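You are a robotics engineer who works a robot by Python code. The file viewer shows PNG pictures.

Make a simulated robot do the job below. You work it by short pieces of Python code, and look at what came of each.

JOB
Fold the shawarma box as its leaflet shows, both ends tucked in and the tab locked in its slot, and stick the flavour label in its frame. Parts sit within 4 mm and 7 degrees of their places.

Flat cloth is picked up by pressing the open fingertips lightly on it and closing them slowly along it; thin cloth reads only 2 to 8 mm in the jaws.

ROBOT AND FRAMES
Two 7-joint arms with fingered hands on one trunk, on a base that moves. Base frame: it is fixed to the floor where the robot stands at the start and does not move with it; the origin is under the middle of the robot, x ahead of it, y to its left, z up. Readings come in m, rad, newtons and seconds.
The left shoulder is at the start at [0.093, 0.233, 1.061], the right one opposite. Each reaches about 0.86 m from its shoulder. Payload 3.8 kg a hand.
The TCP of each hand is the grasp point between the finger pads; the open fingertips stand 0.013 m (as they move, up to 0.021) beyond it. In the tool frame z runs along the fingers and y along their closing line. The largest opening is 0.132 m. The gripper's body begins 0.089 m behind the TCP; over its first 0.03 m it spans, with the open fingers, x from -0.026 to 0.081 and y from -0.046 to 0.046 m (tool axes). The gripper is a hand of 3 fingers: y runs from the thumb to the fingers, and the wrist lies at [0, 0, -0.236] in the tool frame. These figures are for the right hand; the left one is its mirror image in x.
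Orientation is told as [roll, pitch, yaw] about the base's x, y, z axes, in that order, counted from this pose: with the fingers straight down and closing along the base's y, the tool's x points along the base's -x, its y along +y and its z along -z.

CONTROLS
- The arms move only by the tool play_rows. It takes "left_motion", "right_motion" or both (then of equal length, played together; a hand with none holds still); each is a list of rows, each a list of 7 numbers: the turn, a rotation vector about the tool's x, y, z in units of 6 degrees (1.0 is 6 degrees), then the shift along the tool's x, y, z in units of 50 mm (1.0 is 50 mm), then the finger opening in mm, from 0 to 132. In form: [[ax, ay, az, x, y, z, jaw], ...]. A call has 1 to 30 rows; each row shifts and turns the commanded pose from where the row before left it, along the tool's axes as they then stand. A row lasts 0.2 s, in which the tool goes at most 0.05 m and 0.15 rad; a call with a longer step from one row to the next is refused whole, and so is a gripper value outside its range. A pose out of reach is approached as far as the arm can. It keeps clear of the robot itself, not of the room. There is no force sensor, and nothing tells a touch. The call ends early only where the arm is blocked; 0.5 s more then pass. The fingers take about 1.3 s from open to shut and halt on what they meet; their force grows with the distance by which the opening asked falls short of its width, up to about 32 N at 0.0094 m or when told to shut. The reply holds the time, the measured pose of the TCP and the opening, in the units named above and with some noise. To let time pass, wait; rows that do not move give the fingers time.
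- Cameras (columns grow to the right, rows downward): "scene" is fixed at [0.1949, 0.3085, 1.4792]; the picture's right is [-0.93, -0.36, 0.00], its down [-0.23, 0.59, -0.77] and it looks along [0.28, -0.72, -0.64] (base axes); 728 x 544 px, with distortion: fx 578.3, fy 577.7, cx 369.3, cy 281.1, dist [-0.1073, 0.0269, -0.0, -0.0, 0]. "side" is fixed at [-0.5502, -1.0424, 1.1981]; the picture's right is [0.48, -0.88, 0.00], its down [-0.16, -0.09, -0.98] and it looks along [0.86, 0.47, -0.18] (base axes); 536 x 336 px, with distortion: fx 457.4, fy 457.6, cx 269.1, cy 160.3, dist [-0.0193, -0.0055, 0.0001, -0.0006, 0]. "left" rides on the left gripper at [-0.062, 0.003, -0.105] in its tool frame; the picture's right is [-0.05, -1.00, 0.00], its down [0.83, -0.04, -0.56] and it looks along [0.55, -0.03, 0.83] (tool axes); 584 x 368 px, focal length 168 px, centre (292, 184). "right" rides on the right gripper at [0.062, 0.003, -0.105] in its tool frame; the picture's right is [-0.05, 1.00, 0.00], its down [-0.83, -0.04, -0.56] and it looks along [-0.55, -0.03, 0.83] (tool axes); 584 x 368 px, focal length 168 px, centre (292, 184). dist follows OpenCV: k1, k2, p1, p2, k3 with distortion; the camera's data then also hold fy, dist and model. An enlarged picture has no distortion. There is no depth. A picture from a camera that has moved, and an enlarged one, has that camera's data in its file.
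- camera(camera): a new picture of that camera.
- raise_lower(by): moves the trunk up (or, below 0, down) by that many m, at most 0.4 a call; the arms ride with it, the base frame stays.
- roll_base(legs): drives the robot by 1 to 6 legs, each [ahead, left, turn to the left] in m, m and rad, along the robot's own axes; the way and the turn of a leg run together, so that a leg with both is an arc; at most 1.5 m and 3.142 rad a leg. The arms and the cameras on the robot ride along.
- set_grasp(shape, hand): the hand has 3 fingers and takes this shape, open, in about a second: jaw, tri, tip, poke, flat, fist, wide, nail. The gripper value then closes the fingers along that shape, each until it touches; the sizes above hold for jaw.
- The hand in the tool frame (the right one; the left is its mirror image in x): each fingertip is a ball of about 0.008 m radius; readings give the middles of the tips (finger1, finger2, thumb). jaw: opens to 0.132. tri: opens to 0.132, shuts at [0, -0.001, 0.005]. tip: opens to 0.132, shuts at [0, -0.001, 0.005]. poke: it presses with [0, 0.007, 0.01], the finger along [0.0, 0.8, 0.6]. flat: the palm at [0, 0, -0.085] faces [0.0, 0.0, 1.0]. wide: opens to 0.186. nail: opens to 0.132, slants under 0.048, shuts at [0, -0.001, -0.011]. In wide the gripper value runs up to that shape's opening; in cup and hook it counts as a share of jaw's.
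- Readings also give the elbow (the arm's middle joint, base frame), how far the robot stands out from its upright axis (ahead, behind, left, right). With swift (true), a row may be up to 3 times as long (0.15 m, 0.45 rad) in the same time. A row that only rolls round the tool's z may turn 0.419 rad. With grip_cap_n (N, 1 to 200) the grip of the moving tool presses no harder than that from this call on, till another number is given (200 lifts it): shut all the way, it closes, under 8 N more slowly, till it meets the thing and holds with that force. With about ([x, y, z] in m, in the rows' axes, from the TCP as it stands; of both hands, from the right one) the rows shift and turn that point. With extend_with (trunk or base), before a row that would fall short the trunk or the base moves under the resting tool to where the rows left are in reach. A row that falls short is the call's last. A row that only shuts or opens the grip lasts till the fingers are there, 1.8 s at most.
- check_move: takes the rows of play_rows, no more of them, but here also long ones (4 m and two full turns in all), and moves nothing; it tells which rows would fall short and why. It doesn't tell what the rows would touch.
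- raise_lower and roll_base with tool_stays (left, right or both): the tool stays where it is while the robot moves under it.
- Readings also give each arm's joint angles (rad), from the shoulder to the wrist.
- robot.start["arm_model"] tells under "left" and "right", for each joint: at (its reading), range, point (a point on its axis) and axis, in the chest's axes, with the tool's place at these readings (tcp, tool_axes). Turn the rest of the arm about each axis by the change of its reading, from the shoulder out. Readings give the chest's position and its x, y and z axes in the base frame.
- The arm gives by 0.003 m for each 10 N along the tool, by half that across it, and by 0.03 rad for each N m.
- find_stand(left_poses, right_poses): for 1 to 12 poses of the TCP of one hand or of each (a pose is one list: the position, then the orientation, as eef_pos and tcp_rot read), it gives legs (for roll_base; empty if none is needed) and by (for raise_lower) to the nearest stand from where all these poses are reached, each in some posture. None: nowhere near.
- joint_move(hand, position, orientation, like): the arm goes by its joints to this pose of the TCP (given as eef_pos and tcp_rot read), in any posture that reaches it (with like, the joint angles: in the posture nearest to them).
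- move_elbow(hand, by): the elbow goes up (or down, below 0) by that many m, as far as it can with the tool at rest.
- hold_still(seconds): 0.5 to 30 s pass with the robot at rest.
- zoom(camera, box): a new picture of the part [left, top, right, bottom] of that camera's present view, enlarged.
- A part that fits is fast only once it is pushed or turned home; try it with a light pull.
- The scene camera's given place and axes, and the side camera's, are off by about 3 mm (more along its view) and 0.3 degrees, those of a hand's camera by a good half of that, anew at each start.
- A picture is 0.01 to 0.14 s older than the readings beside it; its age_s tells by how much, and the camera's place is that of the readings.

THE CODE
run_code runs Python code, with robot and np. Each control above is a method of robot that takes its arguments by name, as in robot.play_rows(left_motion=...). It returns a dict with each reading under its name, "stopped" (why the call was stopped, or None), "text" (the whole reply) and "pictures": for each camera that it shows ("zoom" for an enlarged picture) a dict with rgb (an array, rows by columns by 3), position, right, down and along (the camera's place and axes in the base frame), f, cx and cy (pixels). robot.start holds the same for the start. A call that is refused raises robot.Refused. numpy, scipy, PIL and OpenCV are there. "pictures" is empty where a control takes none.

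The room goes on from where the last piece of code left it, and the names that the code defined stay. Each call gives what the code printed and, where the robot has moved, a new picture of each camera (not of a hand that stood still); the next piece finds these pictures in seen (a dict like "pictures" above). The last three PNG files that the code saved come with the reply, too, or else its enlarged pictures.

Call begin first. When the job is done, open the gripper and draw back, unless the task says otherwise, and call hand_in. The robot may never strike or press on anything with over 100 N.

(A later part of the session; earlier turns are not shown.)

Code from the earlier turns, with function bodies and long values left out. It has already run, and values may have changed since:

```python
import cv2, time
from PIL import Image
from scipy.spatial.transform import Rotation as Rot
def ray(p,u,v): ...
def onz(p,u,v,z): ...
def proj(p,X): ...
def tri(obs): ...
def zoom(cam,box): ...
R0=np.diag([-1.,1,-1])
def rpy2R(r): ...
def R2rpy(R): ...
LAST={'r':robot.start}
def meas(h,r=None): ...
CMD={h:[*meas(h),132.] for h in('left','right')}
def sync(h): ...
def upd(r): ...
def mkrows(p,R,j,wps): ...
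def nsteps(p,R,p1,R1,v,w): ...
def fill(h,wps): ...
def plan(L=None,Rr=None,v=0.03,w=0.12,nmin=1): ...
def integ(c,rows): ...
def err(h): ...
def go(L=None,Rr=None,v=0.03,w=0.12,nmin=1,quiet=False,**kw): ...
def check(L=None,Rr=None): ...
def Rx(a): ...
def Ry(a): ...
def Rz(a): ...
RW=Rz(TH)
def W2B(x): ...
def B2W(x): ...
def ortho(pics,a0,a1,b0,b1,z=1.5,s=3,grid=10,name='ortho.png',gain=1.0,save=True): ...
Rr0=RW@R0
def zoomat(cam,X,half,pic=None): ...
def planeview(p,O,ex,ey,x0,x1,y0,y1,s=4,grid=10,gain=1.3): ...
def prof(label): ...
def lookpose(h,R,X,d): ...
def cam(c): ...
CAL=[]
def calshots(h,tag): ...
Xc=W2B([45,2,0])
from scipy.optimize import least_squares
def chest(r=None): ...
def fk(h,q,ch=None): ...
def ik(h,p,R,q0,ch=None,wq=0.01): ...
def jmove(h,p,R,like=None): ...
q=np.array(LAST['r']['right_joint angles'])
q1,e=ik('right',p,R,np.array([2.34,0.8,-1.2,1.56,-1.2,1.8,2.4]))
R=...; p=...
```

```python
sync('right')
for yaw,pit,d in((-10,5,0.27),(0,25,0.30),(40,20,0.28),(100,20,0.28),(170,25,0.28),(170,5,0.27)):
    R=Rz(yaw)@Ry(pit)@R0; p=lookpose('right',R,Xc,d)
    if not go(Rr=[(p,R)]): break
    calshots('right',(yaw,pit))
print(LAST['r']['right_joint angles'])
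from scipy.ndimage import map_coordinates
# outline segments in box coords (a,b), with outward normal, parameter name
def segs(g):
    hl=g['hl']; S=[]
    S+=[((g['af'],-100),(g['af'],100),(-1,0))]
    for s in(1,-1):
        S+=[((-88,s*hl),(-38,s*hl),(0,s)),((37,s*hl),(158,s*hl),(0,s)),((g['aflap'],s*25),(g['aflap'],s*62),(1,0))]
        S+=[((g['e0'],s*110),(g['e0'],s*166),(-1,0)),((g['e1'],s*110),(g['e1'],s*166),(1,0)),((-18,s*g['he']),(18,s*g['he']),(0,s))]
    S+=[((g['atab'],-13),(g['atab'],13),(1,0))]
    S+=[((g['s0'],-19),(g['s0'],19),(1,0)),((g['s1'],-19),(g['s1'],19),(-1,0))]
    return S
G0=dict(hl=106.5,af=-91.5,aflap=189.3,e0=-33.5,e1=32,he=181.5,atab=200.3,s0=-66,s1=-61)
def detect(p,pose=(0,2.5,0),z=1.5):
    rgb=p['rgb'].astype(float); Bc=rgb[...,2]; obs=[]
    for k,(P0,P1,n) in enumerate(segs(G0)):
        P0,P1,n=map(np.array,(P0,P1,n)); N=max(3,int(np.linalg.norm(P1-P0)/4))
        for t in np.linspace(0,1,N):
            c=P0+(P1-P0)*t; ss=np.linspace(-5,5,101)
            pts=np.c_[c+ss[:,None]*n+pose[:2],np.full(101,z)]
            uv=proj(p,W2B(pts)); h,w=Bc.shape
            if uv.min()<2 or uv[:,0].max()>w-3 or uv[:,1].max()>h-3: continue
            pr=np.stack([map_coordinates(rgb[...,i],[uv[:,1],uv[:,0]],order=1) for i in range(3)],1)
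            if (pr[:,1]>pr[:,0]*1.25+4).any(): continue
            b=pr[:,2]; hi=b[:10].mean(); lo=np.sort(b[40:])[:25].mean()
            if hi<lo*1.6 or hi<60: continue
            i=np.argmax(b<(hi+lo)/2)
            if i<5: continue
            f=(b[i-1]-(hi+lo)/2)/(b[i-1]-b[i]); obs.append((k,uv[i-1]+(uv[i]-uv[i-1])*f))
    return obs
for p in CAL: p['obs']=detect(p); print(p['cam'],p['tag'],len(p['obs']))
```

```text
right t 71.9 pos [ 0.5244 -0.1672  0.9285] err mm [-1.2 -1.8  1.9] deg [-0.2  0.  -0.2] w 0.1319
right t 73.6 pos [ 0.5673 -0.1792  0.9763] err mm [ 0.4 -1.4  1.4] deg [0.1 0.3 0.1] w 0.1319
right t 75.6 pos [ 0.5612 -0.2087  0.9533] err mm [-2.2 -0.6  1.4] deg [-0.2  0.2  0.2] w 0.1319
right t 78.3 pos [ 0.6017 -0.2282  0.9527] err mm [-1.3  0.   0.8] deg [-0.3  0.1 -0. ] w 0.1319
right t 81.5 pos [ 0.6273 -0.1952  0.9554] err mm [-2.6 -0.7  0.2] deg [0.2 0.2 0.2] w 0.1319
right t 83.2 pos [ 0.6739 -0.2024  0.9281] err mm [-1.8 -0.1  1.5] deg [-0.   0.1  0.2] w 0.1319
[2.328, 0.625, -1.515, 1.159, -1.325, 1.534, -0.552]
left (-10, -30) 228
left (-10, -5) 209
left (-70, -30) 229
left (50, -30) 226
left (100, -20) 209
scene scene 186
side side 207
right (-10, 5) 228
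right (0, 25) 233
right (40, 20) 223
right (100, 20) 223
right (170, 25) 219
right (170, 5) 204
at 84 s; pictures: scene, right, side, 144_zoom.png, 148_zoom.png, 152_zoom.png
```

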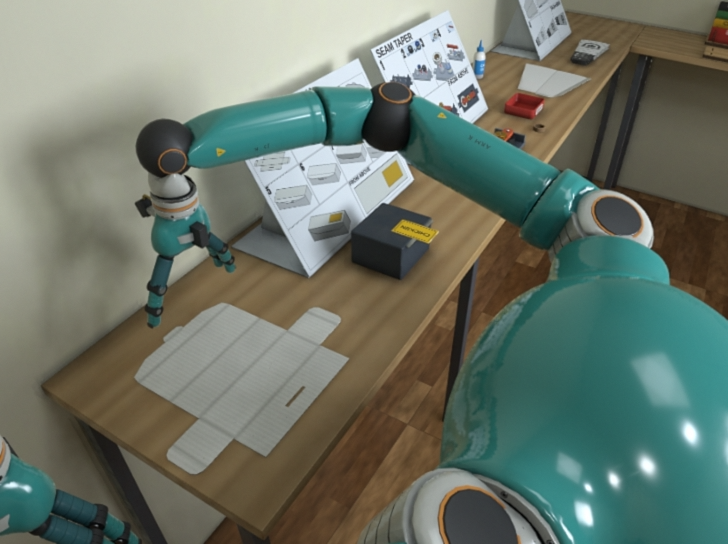

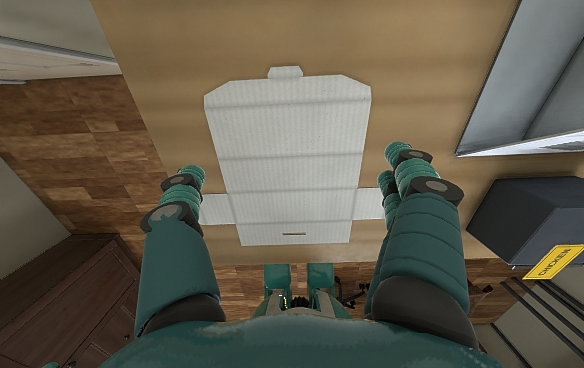

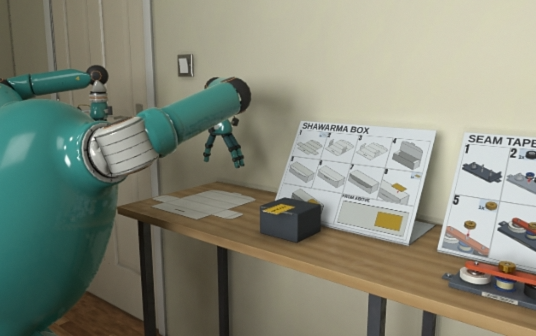

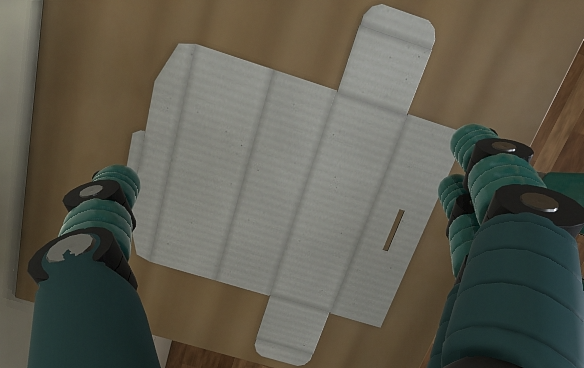

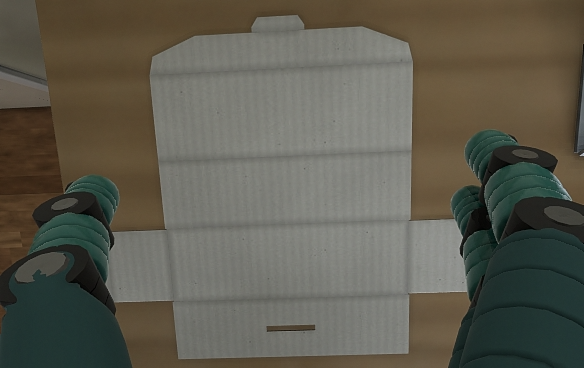

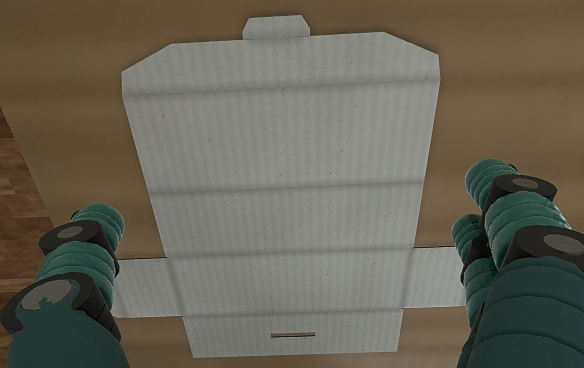

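```python
def adj(p,d):
    q=dict(p); M=np.stack([p['right'],p['down'],p['along']],1)
    U,_,Vt=np.linalg.svd(M); M=U@Vt
    q['position']=np.array(p['position'])+M@np.array(d[:3])/1000
    M=M@Rot.from_rotvec(np.array(d[3:6])/1000).as_matrix(); q['right'],q['down'],q['along']=M.T
    return q
cams=['left','right','scene','side']; gk=[k for k in G0 if k!='e0']
def unpack(x):
    dc={c:x[6*i:6*i+6] for i,c in enumerate(cams)}; o=24
    dp=x[o:o+6*len(CAL)].reshape(-1,6); o+=6*len(CAL)
    g=dict(G0); g.update({k:G0[k]+x[o+i] for i,k in enumerate(gk)}); o+=len(gk)
    return dc,dp,g,x[o:]
def resid(x,split=False):
    dc,dp,g,po=unpack(x); S=segs(g); out=[]
    for p,d in zip(CAL,dp):
        q=adj(p,dc[p['cam']]+d); uv=np.array([o[1] for o in p['obs']])+0.5; ks=[o[0] for o in p['obs']]
        D=((uv[:,:1]-q['cx'])/q['f'])*q['right']+((uv[:,1:]-q['cy'])/q['f'])*q['down']+q['along']
        z=0.8+(1.5+po[3])/1000; X=q['position']+D*((z-q['position'][2])/D[:,2:])
        w=B2W(X)-[po[0],2.5+po[1],0]; w=(w@Rz(po[2]))[:,:2]
        r=np.array([(w[i]-S[k][0])@np.array(S[k][2]) for i,k in enumerate(ks)])
        out.append(r/(1.5 if p['cam']=='side' else 0.5))
    if split: return out
    pri=[dc[c]/(np.array([1.7]*3+[3]*3) if c in('left','right') else np.array([3,3,6,5,5,5])) for c in cams]
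    return np.concatenate(out+pri+[(dp/np.array([.5,.5,.5,1.5,1.5,1.5])).ravel()])
x0=np.zeros(24+6*len(CAL)+len(gk)+4)
sol=least_squares(resid,x0,loss='soft_l1',f_scale=2.0,max_nfev=15)
dc,dp,G,po=unpack(sol.x); print(dc);print({k:round(float(v),2) for k,v in G.items()});print('pose',po); print(dp.round(1))
print([round(float(np.median(np.abs(r))),2) for r in resid(sol.x,True)])
```

```text
{'left': array([ 0.3101,  0.7887,  0.7174,  4.3237, -0.0895,  1.0076]), 'right': array([ 0.1067, -0.5959,  0.3443,  2.1106, -1.1217, -2.952 ]), 'scene': array([ 0.1126,  0.3487, -4.0635, -1.5391,  0.6581,  1.1479]), 'side': array([ 0.0039, -1.9732,  1.858 , -0.8032, -0.5538,  1.3857])}
{'hl': 106.64, 'af': -91.41, 'aflap': 189.54, 'e0': -33.5, 'e1': 32.22, 'he': 181.26, 'atab': 200.55, 's0': -66.04, 's1': -60.62}
pose [-0.1394 -0.9194 -0.0124  0.1149]
[[-0.6  0.1  1.   0.7 -1.1  1.9]
 [-0.   0.7  0.1 -0.8  0.4  0.8]
 [ 0.8 -0.1 -0.2 -0.5  1.6 -0.4]
 [-0.2  0.1 -0.1  0.1 -0.6 -2. ]
 [ 0.2 -0.7 -0.5  1.5 -0.3 -0.1]
 [ 0.   0.  -0.  -0.1  0.1  0.1]
 [ 0.  -0.1  0.  -0.1 -0.   0.1]
 [ 0.3 -0.4  0.2 -1.  -0.5  0.5]
 [-0.1  1.1  0.2 -0.8  0.3 -0.8]
 [-0.1  0.1  0.2  0.4 -0.2  0.2]
 [-0.7 -1.1 -0.4  0.5 -0.5  0. ]
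 [ 0.6 -0.2  0.4  1.1  1.4 -0.1]
 [-0.   0.5 -0.8  0.3 -0.8 -0.4]]
[0.13, 0.15, 0.1, 0.11, 0.15, 0.06, 0.07, 0.11, 0.15, 0.11, 0.13, 0.14, 0.16]
at 84 s; pictures: none, as the robot has not moved
```

```python
DC={c:np.array(v) for c,v in dc.items()}
def fix(p,c):
    q=adj(p,DC[c]); q['cx']=p['cx']-0.5; q['cy']=p['cy']-0.5; q['cam']=c; return q
def cam(c): return fix(robot.camera(camera=c)['pictures'][c],c)
def zoomf(c,box): return fix(zoom(c,box),c)
def zoomat(c,X,half,pic=None):
    p=pic or cam(c)
    u,v=proj(p,X)[0]; h,w=p['rgb'].shape[:2]; hh=half*h/w
    u=np.clip(u,half,w-half); v=np.clip(v,hh,h-hh)
    return zoomf(c,[round(u-half),round(v-hh),round(u+half),round(v+hh)])
def tipsW(h,r=None):
    r=r or LAST['r']; p,R=meas(h,r); return B2W(p+np.array(r[h+'_fingertips'])@R.T)
def Wm(h): return B2W(meas(h)[0])
def Wc(h): return B2W(CMD[h][0])
def hold(s=0.5): return upd(robot.hold_still(seconds=s))
R170=Rz(170)@R0
go(Rr=[(W2B([45,-25,60]),R170,100)]); hold(); sync('right')
go(Rr=[(W2B([45,-25,20]),R170,100)],v=0.015)
print(LAST['r']['right_fingertips'])
for z in (18,16.5,15,14,13,12):
    go(Rr=[(W2B([45,-25,z]),R170,100)],quiet=True); hold()
    print(z,Wm('right').round(1),tipsW('right')[:,2].round(1),np.array(LAST['r']['right_fingertips'])[:,1:].ravel()*1000)
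```

```text
right t 85.1 pos [ 0.5925 -0.2098  0.8615] err mm [-3.5  0.6  1.5] deg [-0.   0.1  0.1] w 0.0994
right t 86.6 pos [ 0.5971 -0.2102  0.8206] err mm [1.1 0.2 0.6] deg [-0.   0.2  0.1] w 0.0991
[[0.0116, 0.0589, 0.0059], [-0.0115, 0.0576, 0.0052], [-0.0005, -0.0594, 0.0046]]
18 [ 47.7 -27.1  18. ] [12.1 12.9 13.3] [ 58.9   5.9  57.6   5.2 -59.4   4.6]
16.5 [ 47.3 -26.   15.5] [ 9.6 10.4 10.8] [ 58.9   5.9  57.6   5.2 -59.4   4.6]
15 [ 47.5 -26.   14.6] [8.9 9.6 9.8] [ 58.9   5.9  57.6   5.2 -59.4   4.6]
14 [ 47.5 -25.9  14.5] [8.8 9.5 9.7] [ 58.9   5.9  57.6   5.2 -59.4   4.6]
13 [ 47.5 -25.7  14.5] [9.  9.7 9.5] [ 58.9   5.9  57.6   5.2 -59.4   4.6]
12 [ 47.6 -25.5  14.5] [8.9 9.6 9.6] [ 58.9   5.9  57.6   5.2 -59.4   4.6]
at 92 s; pictures: scene, right, side
```

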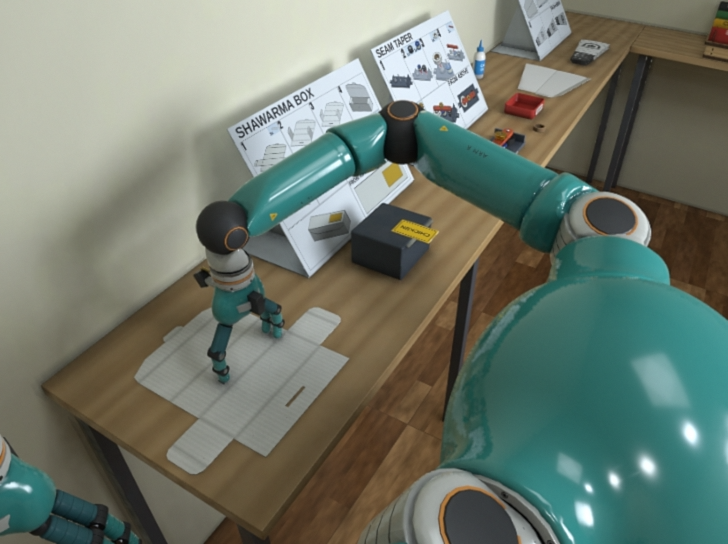

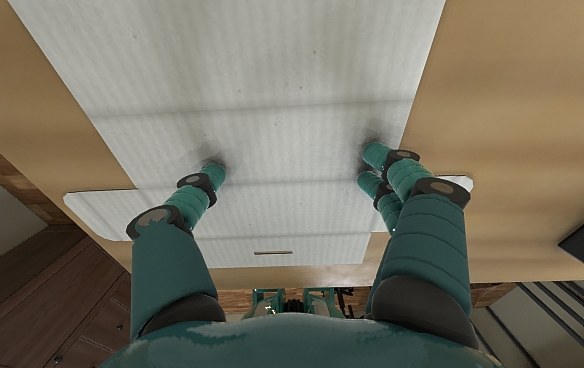

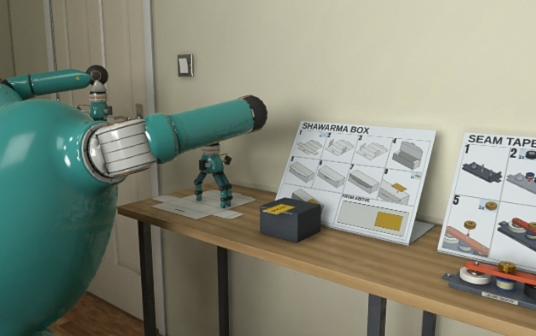

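```python
go(Rr=[(W2B([45,-25,12.7]),R170,100)],quiet=True)
go(Rr=[(W2B([15,-2,12.7]),R170,100)],v=0.005)
pr=cam('right'); zs=zoomat('scene',W2B([20,20,0]),130)
raw=ortho([zs],-170,230,-200,230,s=2,gain=1.3)
```

```text
right t 94.9 pos [ 0.5731 -0.1827  0.8153] err mm [ 2.7 -0.1  2.6] deg [-0.2 -0.  -0.1] w 0.0977
at 95 s; pictures: scene, right, side, ortho.png
```

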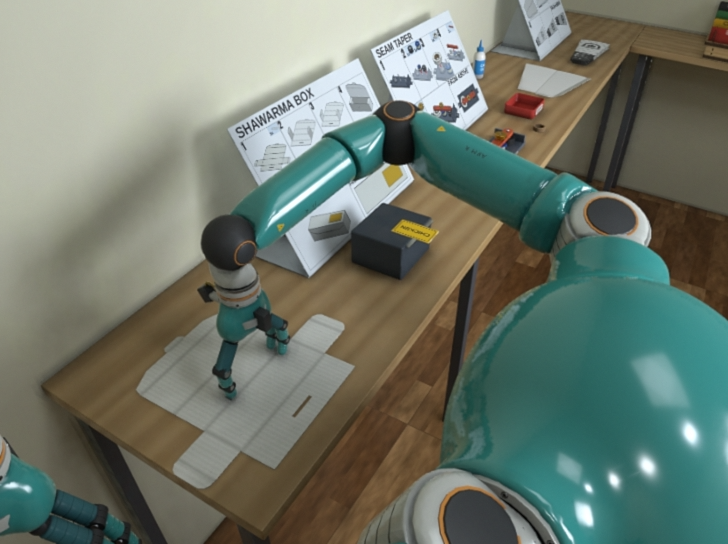

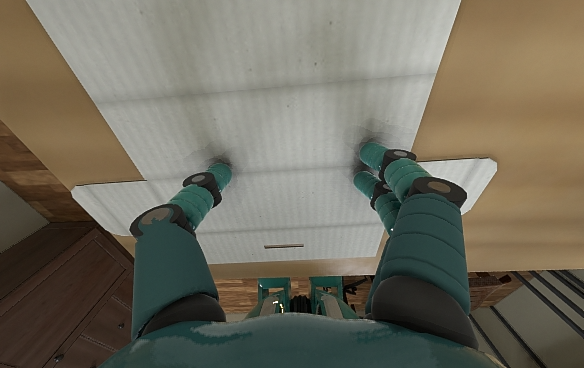

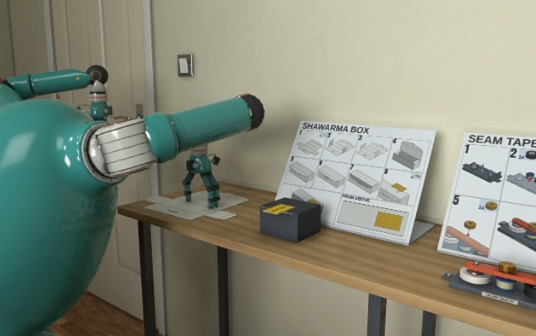

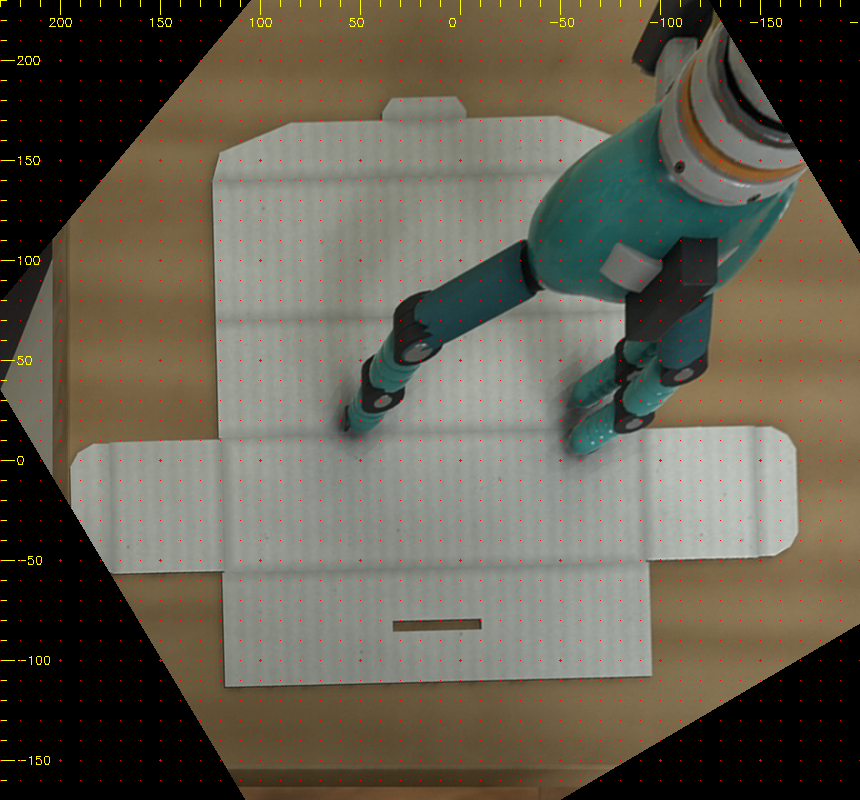

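```python
go(Rr=[(W2B([15,-2,25]),R170,100),(W2B([25,-10,25]),R170,132)],quiet=True); hold(); print(err('right'),LAST['r']['right_fingertips'])
go(Rr=[(W2B([25,-10,12.0]),R170,132)],v=0.005); hold(); print(tipsW('right'))
go(Rr=[(W2B([-25,30,12.0]),R170,132)],v=0.005); print(tipsW('right'))
pr=cam('right'); zs=zoomat('scene',W2B([-20,50,0]),130)
raw=ortho([pr,zs],-200,200,-170,260,s=2,gain=1.3)
```

```text
(array([ 1.9163, -1.0107, -1.5   ]), array([-0.0364,  0.1228, -0.118 ])) [[0.0121, 0.0742, 0.0062], [-0.0109, 0.0735, 0.0052], [0.0003, -0.0745, 0.005]]
right t 97.2 pos [ 0.5811 -0.1932  0.812 ] err mm [ 2.2 -1.   0. ] deg [-0.1  0.1 -0.1] w 0.132
[[ 39.4964 -84.2459   6.7226]
 [ 16.2967 -84.0981   6.7688]
 [ 27.8013  63.8786   6.6504]]
right t 100.8 pos [ 0.5395 -0.1454  0.8136] err mm [ 2.9 -1.3  1.6] deg [-0.1 -0.1 -0.1] w 0.1317
[[ -9.7517 -44.3908   8.4982]
 [-32.9514 -44.243    8.4517]
 [-21.4467 103.7337   8.5261]]
at 101 s; pictures: scene, right, side, ortho.png
```

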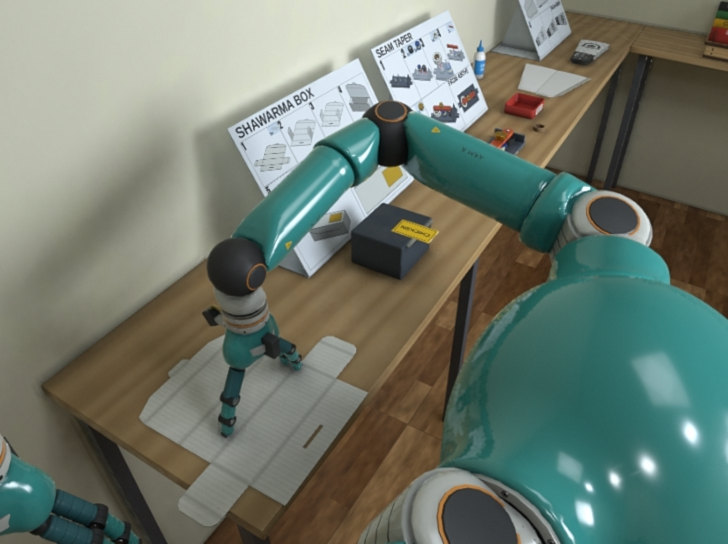

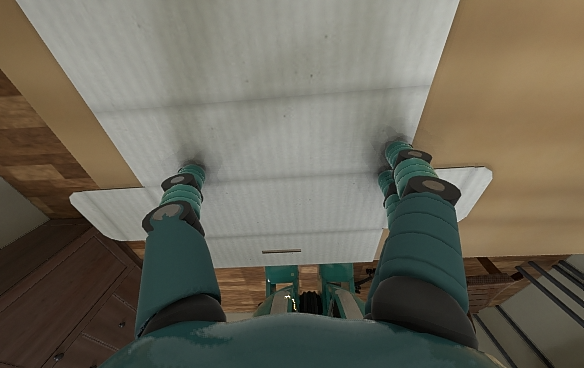

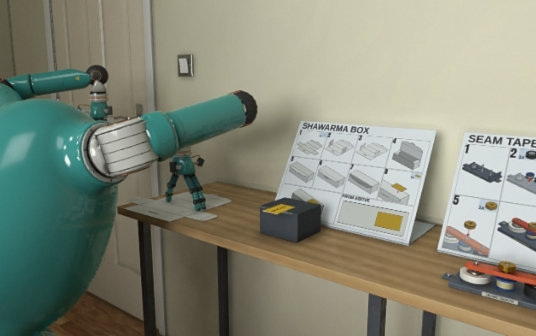

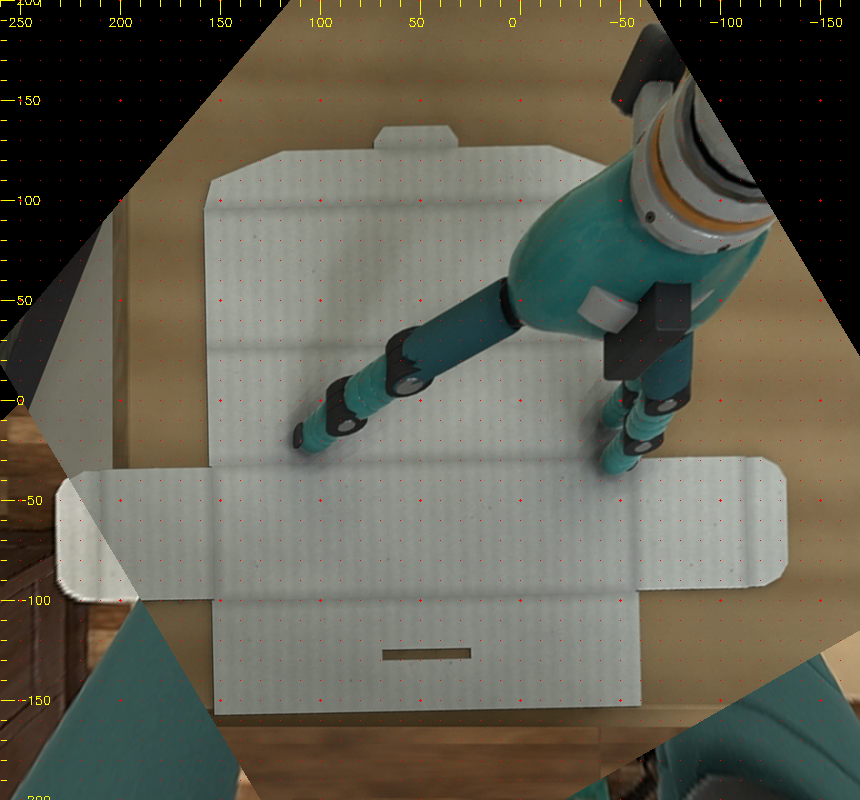

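```python
go(Rr=[(W2B([-105,95,12.0]),Rz(169)@R0,132)],v=0.005); print(tipsW('right'))
go(Rr=[(W2B([-105,95,30]),Rz(169)@R0,132)],v=0.005)
go(Rr=[(W2B([-70,95,130]),Rz(170)@Ry(20)@R0,132)]); hold()
pr=cam('right'); z=zoomat('right',W2B([-90,110,0]),150,pr)
raw=ortho([pr,z],-260,90,-100,320,s=2.5,gain=1.3)
```

```text
right t 105.3 pos [ 0.4723 -0.0666  0.8134] err mm [ 3.2 -0.4  1.4] deg [-0.3 -0.2 -0.2] w 0.1313
[[ -91.0015   21.3098    8.556 ]
 [-114.1939   21.8983    8.4396]
 [ -99.878   169.6292    8.1036]]
right t 106.4 pos [ 0.4714 -0.0665  0.8299] err mm [ 2.3 -0.3 -0.1] deg [-0.1 -0.1 -0.2] w 0.132
right t 107.6 pos [ 0.5046 -0.0726  0.9292] err mm [ 1.  -0.3 -0.8] deg [ 0.  -0.2 -0.1] w 0.132
at 108 s; pictures: scene, right, side, ortho.png
```

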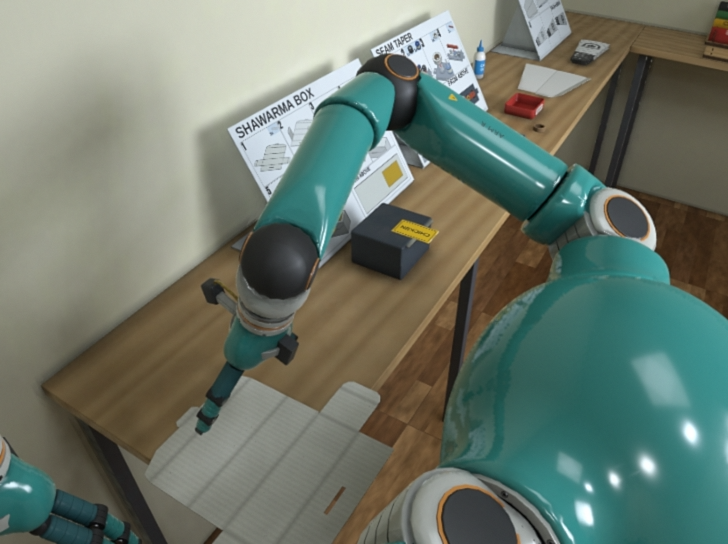

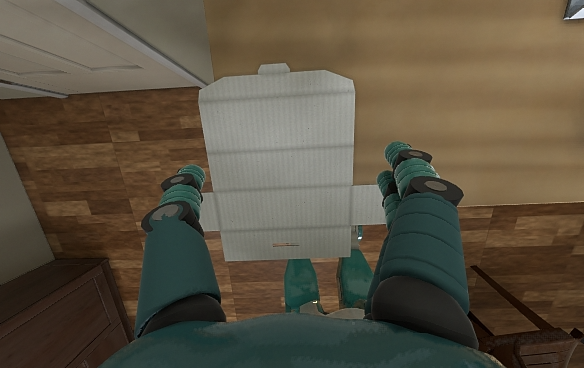

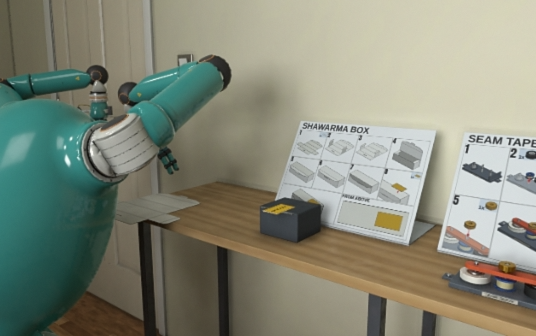

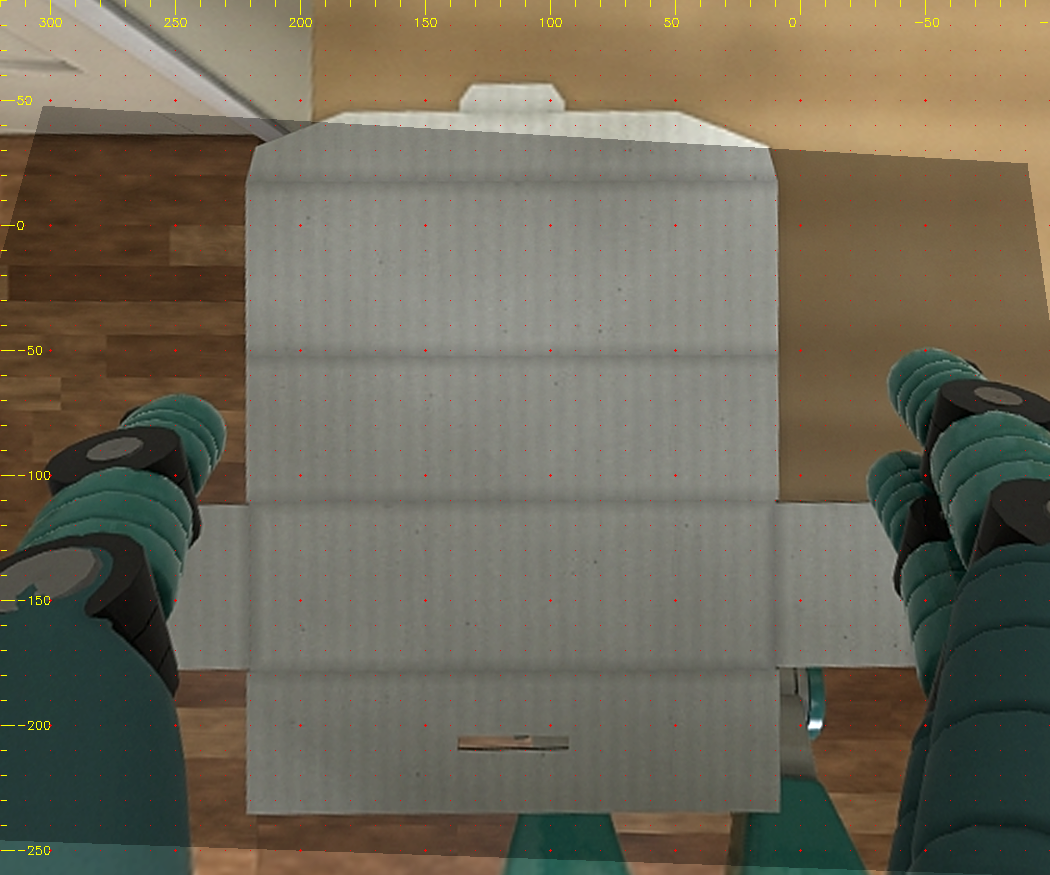

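```python
ST=dict(a=-144.3,b=115.0,yaw=0.2,z=0.0,tx=0.0,ty=0.0,eR=0.,eL=0.,rR=0.,rL=0.,F=0.,K=0.,D=0.,P=0.,T=0.)
DM=dict(hw=33.7,hl=106.6,he=105.5,F=57.1,K=58.3,D=70.0,P=28.2,T=11.0,E=55.8,R=20.0,ew=32.85,t=1.6)
def frames(s):
    """each panel: origin on hinge, u (away from hinge), v (along hinge), n (inner face normal); W mm"""
    Rb=Rz(s['yaw'])@Ry(s['ty'])@Rx(s['tx']); o=np.array([s['a'],s['b'],s['z']+DM['t']/2]); A,B,Z=Rb.T
    F={'base':(o,A,B,Z)}
    def child(o,u,v,n,L,ang):
        c,sn=np.cos(np.radians(ang)),np.sin(np.radians(ang)); return (o+u*L,u*c+n*sn,v,n*c-u*sn)
    F['F']=child(o,-A,B,Z,DM['hw'],s['F']); F['K']=child(o,A,B,Z,DM['hw'],s['K'])
    F['D']=child(*F['K'],DM['K'],s['D']); F['P']=child(*F['D'],DM['D'],s['P']); F['T']=child(*F['P'],DM['P'],s['T'])
    F['eR']=child(o,-B,A,Z,DM['he'],s['eR']); F['eL']=child(o,B,A,Z,DM['he'],s['eL'])
    F['rR']=child(*F['eR'],DM['E'],s['rR']); F['rL']=child(*F['eL'],DM['E'],s['rL'])
    return F
def shapes():
    hl,ew=DM['hl'],DM['ew']; sym=lambda h:h+[(u,-v) for u,v in h[::-1]]
    S={'base':sym([(-DM['hw'],hl),(DM['hw'],hl)]),'F':sym([(0,hl),(DM['F'],hl)]),'K':sym([(0,hl),(DM['K'],hl)]),'D':sym([(0,hl),(DM['D'],hl)]),
       'P':sym([(0,hl),(14.1,102.6),(DM['P'],66.6)]),'T':sym([(0,21),(4,21),(DM['T'],16)]),'slot':sym([(26.3,22.2),(31.7,22.2)])}
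    for k in('eR','eL'): S[k]=sym([(0,ew),(DM['E'],ew)])
    for k in('rR','rL'): S[k]=sym([(0,ew),(8,ew),(16,ew-4),(DM['R'],ew-12)])
    return S
def ppt(s,k,u,v,n=0.0,F=None):
    o,U,V,N=(F or frames(s))['F' if k=='slot' else k]; return o+U*u+V*v+N*n
def overlay(p,s,keys=None,up=2,gain=1.4,n=0.0):
    im=np.clip(cv2.resize(p['rgb'],None,fx=up,fy=up,interpolation=cv2.INTER_CUBIC)*gain,0,255).astype(np.uint8); F=frames(s)
    for k,poly in shapes().items():
        if keys and k not in keys: continue
        for i in range(len(poly)):
            a,b=np.array(poly[i]),np.array(poly[(i+1)%len(poly)]); N=max(2,int(np.linalg.norm(a-b)/3))
            X=W2B([ppt(s,k,*(a+(b-a)*t),n,F) for t in np.linspace(0,1,N)]); ok=(X-p['position'])@p['along']>0.01
            for u,v in (proj(p,X)[ok]+0.5)*up:
                if 0<=u<im.shape[1] and 0<=v<im.shape[0]: cv2.circle(im,(int(u),int(v)),1,(255,0,0),-1)
    return im
def save(im,name): Image.fromarray(im).save(name)
def plain(p,up=2,gain=1.4): return np.clip(cv2.resize(p['rgb'],None,fx=up,fy=up,interpolation=cv2.INTER_CUBIC)*gain,0,255).astype(np.uint8)
def fitpts(obs,keys,s=None,up=2):
    """obs: (pic,panel,u,v,n,px,py) with px,py in the up-scaled picture"""
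    s=dict(s or ST)
    def f(x):
        t=dict(s);t.update(zip(keys,x)); F=frames(t); out=[]
        for p,k,u,v,n,px,py in obs:
            X=W2B(ppt(t,k,u,v,n,F)); d=(X-p['position'])@p['along']
            out+=list((proj(p,X)[0]-((np.array([px,py])+0.5)/up-0.5))*d/p['f']*1000)
        return np.r_[out,1e-3*(x-np.array([s[k] for k in keys]))]
    so=least_squares(f,np.array([s[k] for k in keys],float)); s.update(zip(keys,so.x))
    print({k:round(float(s[k]),1) for k in keys},'res mm',so.fun[:2*len(obs)].round(1)); return s
save(overlay(z,ST),'ov.png')
r=upd(robot.roll_base(legs=[[-0.12,0.118,0]])); sync('left'); sync('right'); print(Wm('left'),Wm('right'),r['robot x, y, heading'])
```

```text
[-197.5533  499.585   168.8   ] [-189.3962  213.7592  130.1   ] [-0.0196, 0.0433, -0.175]
at 110 s; pictures: scene, right, left, side, ov.png
```

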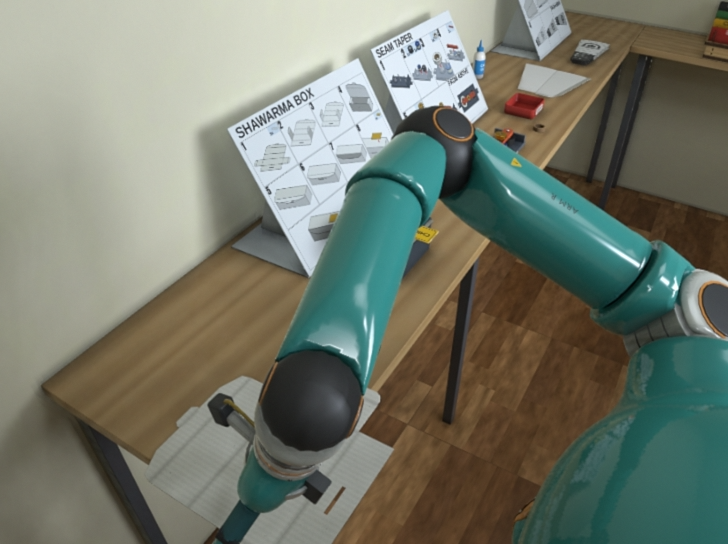

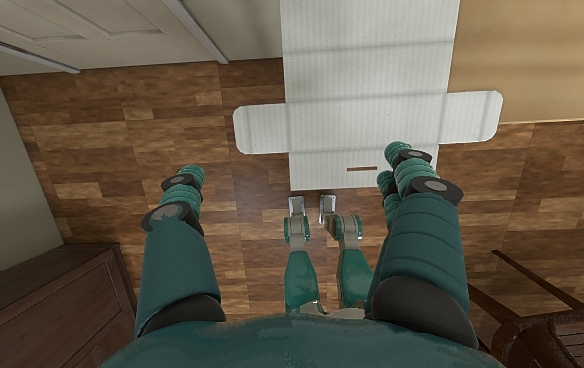

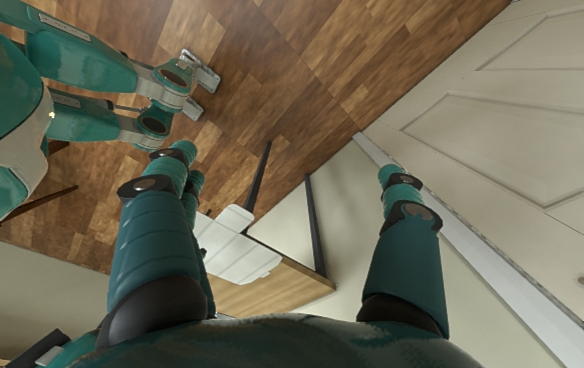

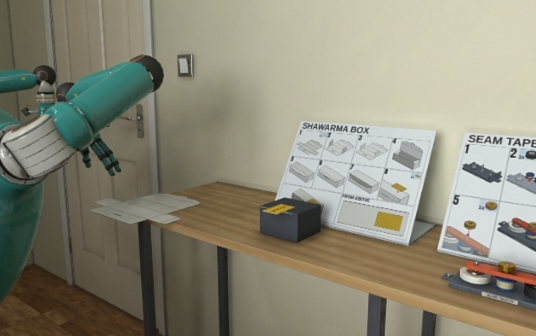

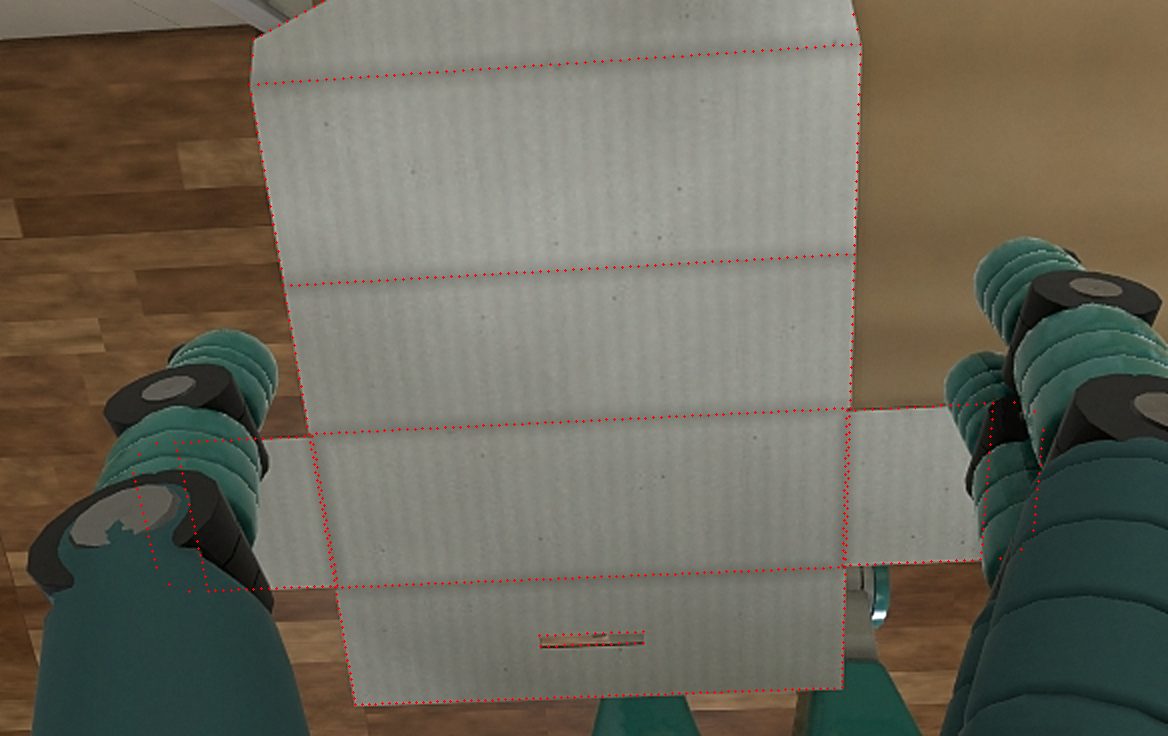

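```python
def RT(z,y):
    """tool rotation (base frame) from tool z and approximate tool y given in W axes"""
    z=np.array(z,float);z/=np.linalg.norm(z); y=np.array(y,float); y=y-z*(y@z); y/=np.linalg.norm(y)
    return RW@np.stack([np.cross(y,z),y,z],1)
def BX(a,b,z,s=None):
    s=s or ST; return np.array([s['a'],s['b'],0])+Rz(s['yaw'])@np.array([a,b,z],float)
def at(Xw,R,off): return W2B(Xw)-R@np.array(off,float)/1000
cd=lambda x:np.cos(np.radians(x)); sd=lambda x:np.sin(np.radians(x))
TH132=[0,-75.2,4.4]
RpR=RT([0,cd(35),-sd(35)],[-1,0,0])
pre=at(BX(-22,-215,60),RpR,TH132); print(B2W(pre))
check(Rr=[(W2B([-200,0,150]),Rz(120)@R0),(pre,RpR),(at(BX(-22,-200,-12),RpR,TH132),RpR),(at(BX(-22,-90,45),RpR,TH132),RpR)])
go(Rr=[(W2B([-200,0,150]),Rz(120)@R0),(pre,RpR)])
check(L=[(W2B(BX(12,15,100)),R170),(W2B(BX(12,15,13)),R170)])
go(L=[(W2B(BX(12,15,110)),R170,80),(W2B(BX(12,15,30)),R170,80)]); hold()
print(LAST['r']['left_joint angles'],LAST['r']['right_joint angles'],LAST['r']['left_fingertips'])
```

```text
[-240.7494 -103.6798   62.5237]
every row is in reach
right fingertips at the last pose, as now bent (base frame): [[0.25, -0.106, 0.834], [0.252, -0.092, 0.854], [0.397, -0.126, 0.844]]
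right t 114.4 pos [ 0.3022 -0.2391  0.8628] err mm [ 1.3 -0.8  0.3] deg [ 0.1  0.  -0.1] w 0.132
every row is in reach
left fingertips at the last pose, as now bent (base frame): [[0.423, -0.098, 0.808], [0.446, -0.102, 0.808], [0.46, 0.047, 0.809]]
left t 118.0 pos [ 0.4477 -0.0273  0.8305] err mm [-0.5 -0.3  0.5] deg [-0.2  0.2 -0.1] w 0.0793
[2.361, 0.77, -1.761, 1.777, -1.269, 1.206, 2.972] [1.799, 1.984, -1.686, 2.218, -0.394, 0.812, -0.11] [[-0.0122, 0.0478, 0.0047], [0.0131, 0.0488, 0.0042], [-0.0002, -0.0494, 0.0049]]
at 118 s; pictures: scene, right, left, side
```

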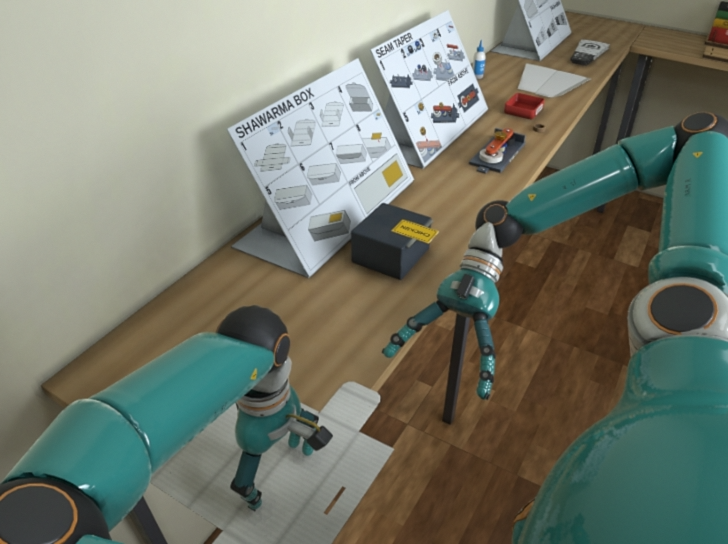

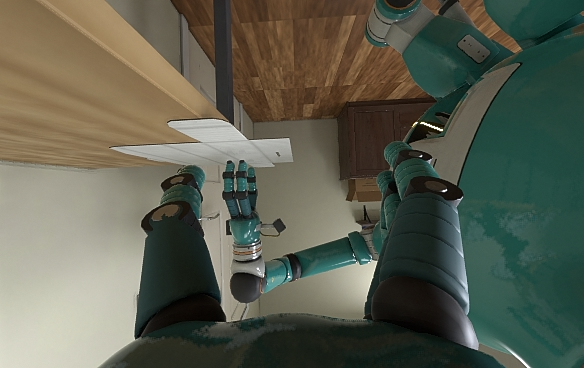

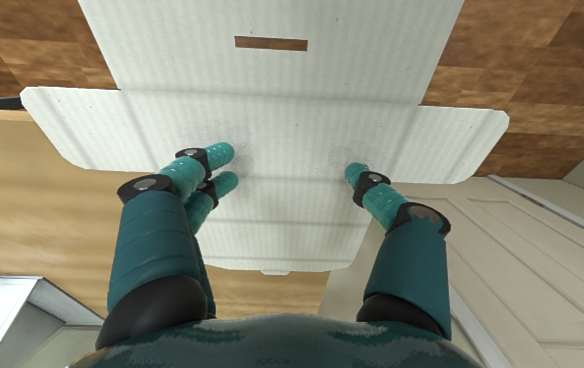

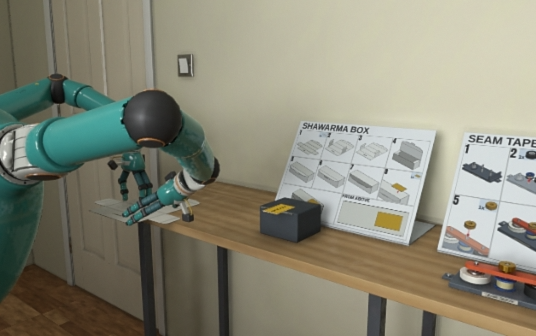

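```python
sync('left'); sync('right')
go(L=[(W2B(BX(12,15,12.3)),R170,80)],v=0.005)
def endball(th,side=-1,r=50,a=-26,off=8.8):
    return BX(a,side*(105.5+r*cd(th)+off*sd(th)),0.8+r*sd(th)-off*cd(th))
go(Rr=[(at(BX(-26,-205,-12),RpR,TH132),RpR)],v=0.015); print(tipsW('right'))
p1=cam('right')
go(Rr=[(at(BX(-26,-170,-12),RpR,TH132),RpR)]+[(at(endball(t),RpR,TH132),RpR) for t in range(5,61,5)],v=0.006); hold()
za=zoomat('right',W2B(BX(0,-130,35)),130)
go(Rr=[(at(endball(t),RpR,TH132),RpR) for t in range(55,14,-10)],v=0.008); hold(1)
zb=zoomat('right',W2B(BX(0,-130,35)),130); zc=zoomat('scene',W2B(BX(0,-130,35)),65)
s=dict(ST,eR=60); save(overlay(za,s,['eR','rR','base','F']),'a.png'); s=dict(ST,eR=45); save(overlay(zb,s,['eR','rR','base','F']),'b.png'); save(overlay(zc,s,['eR','rR','base','F'],up=1),'c.png')
```

```text
left t 119.5 pos [ 0.4485 -0.0271  0.8154] err mm [ 0.3 -0.1  3.1] deg [-0.3 -0.4 -0.1] w 0.0787
right t 121.5 pos [ 0.2979 -0.2266  0.7881] err mm [-0.8  1.2 -2.4] deg [-0.1 -0.1 -0.1] w 0.132
[[-319.327   -95.4215  -25.0401]
 [-319.2368  -82.097    -6.0481]
 [-171.2325  -88.8266  -14.9317]]
right t 125.8 pos [ 0.3096 -0.1618  0.8406] err mm [-0.4  0.1 -1.6] deg [-0.1  0.  -0.1] w 0.132
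right t 128.5 pos [ 0.3075 -0.18    0.806 ] err mm [ 0.5 -0.4 -1.8] deg [-0.1  0.  -0.1] w 0.1313
at 130 s; pictures: scene, right, left, side, a.png, b.png, c.png
```

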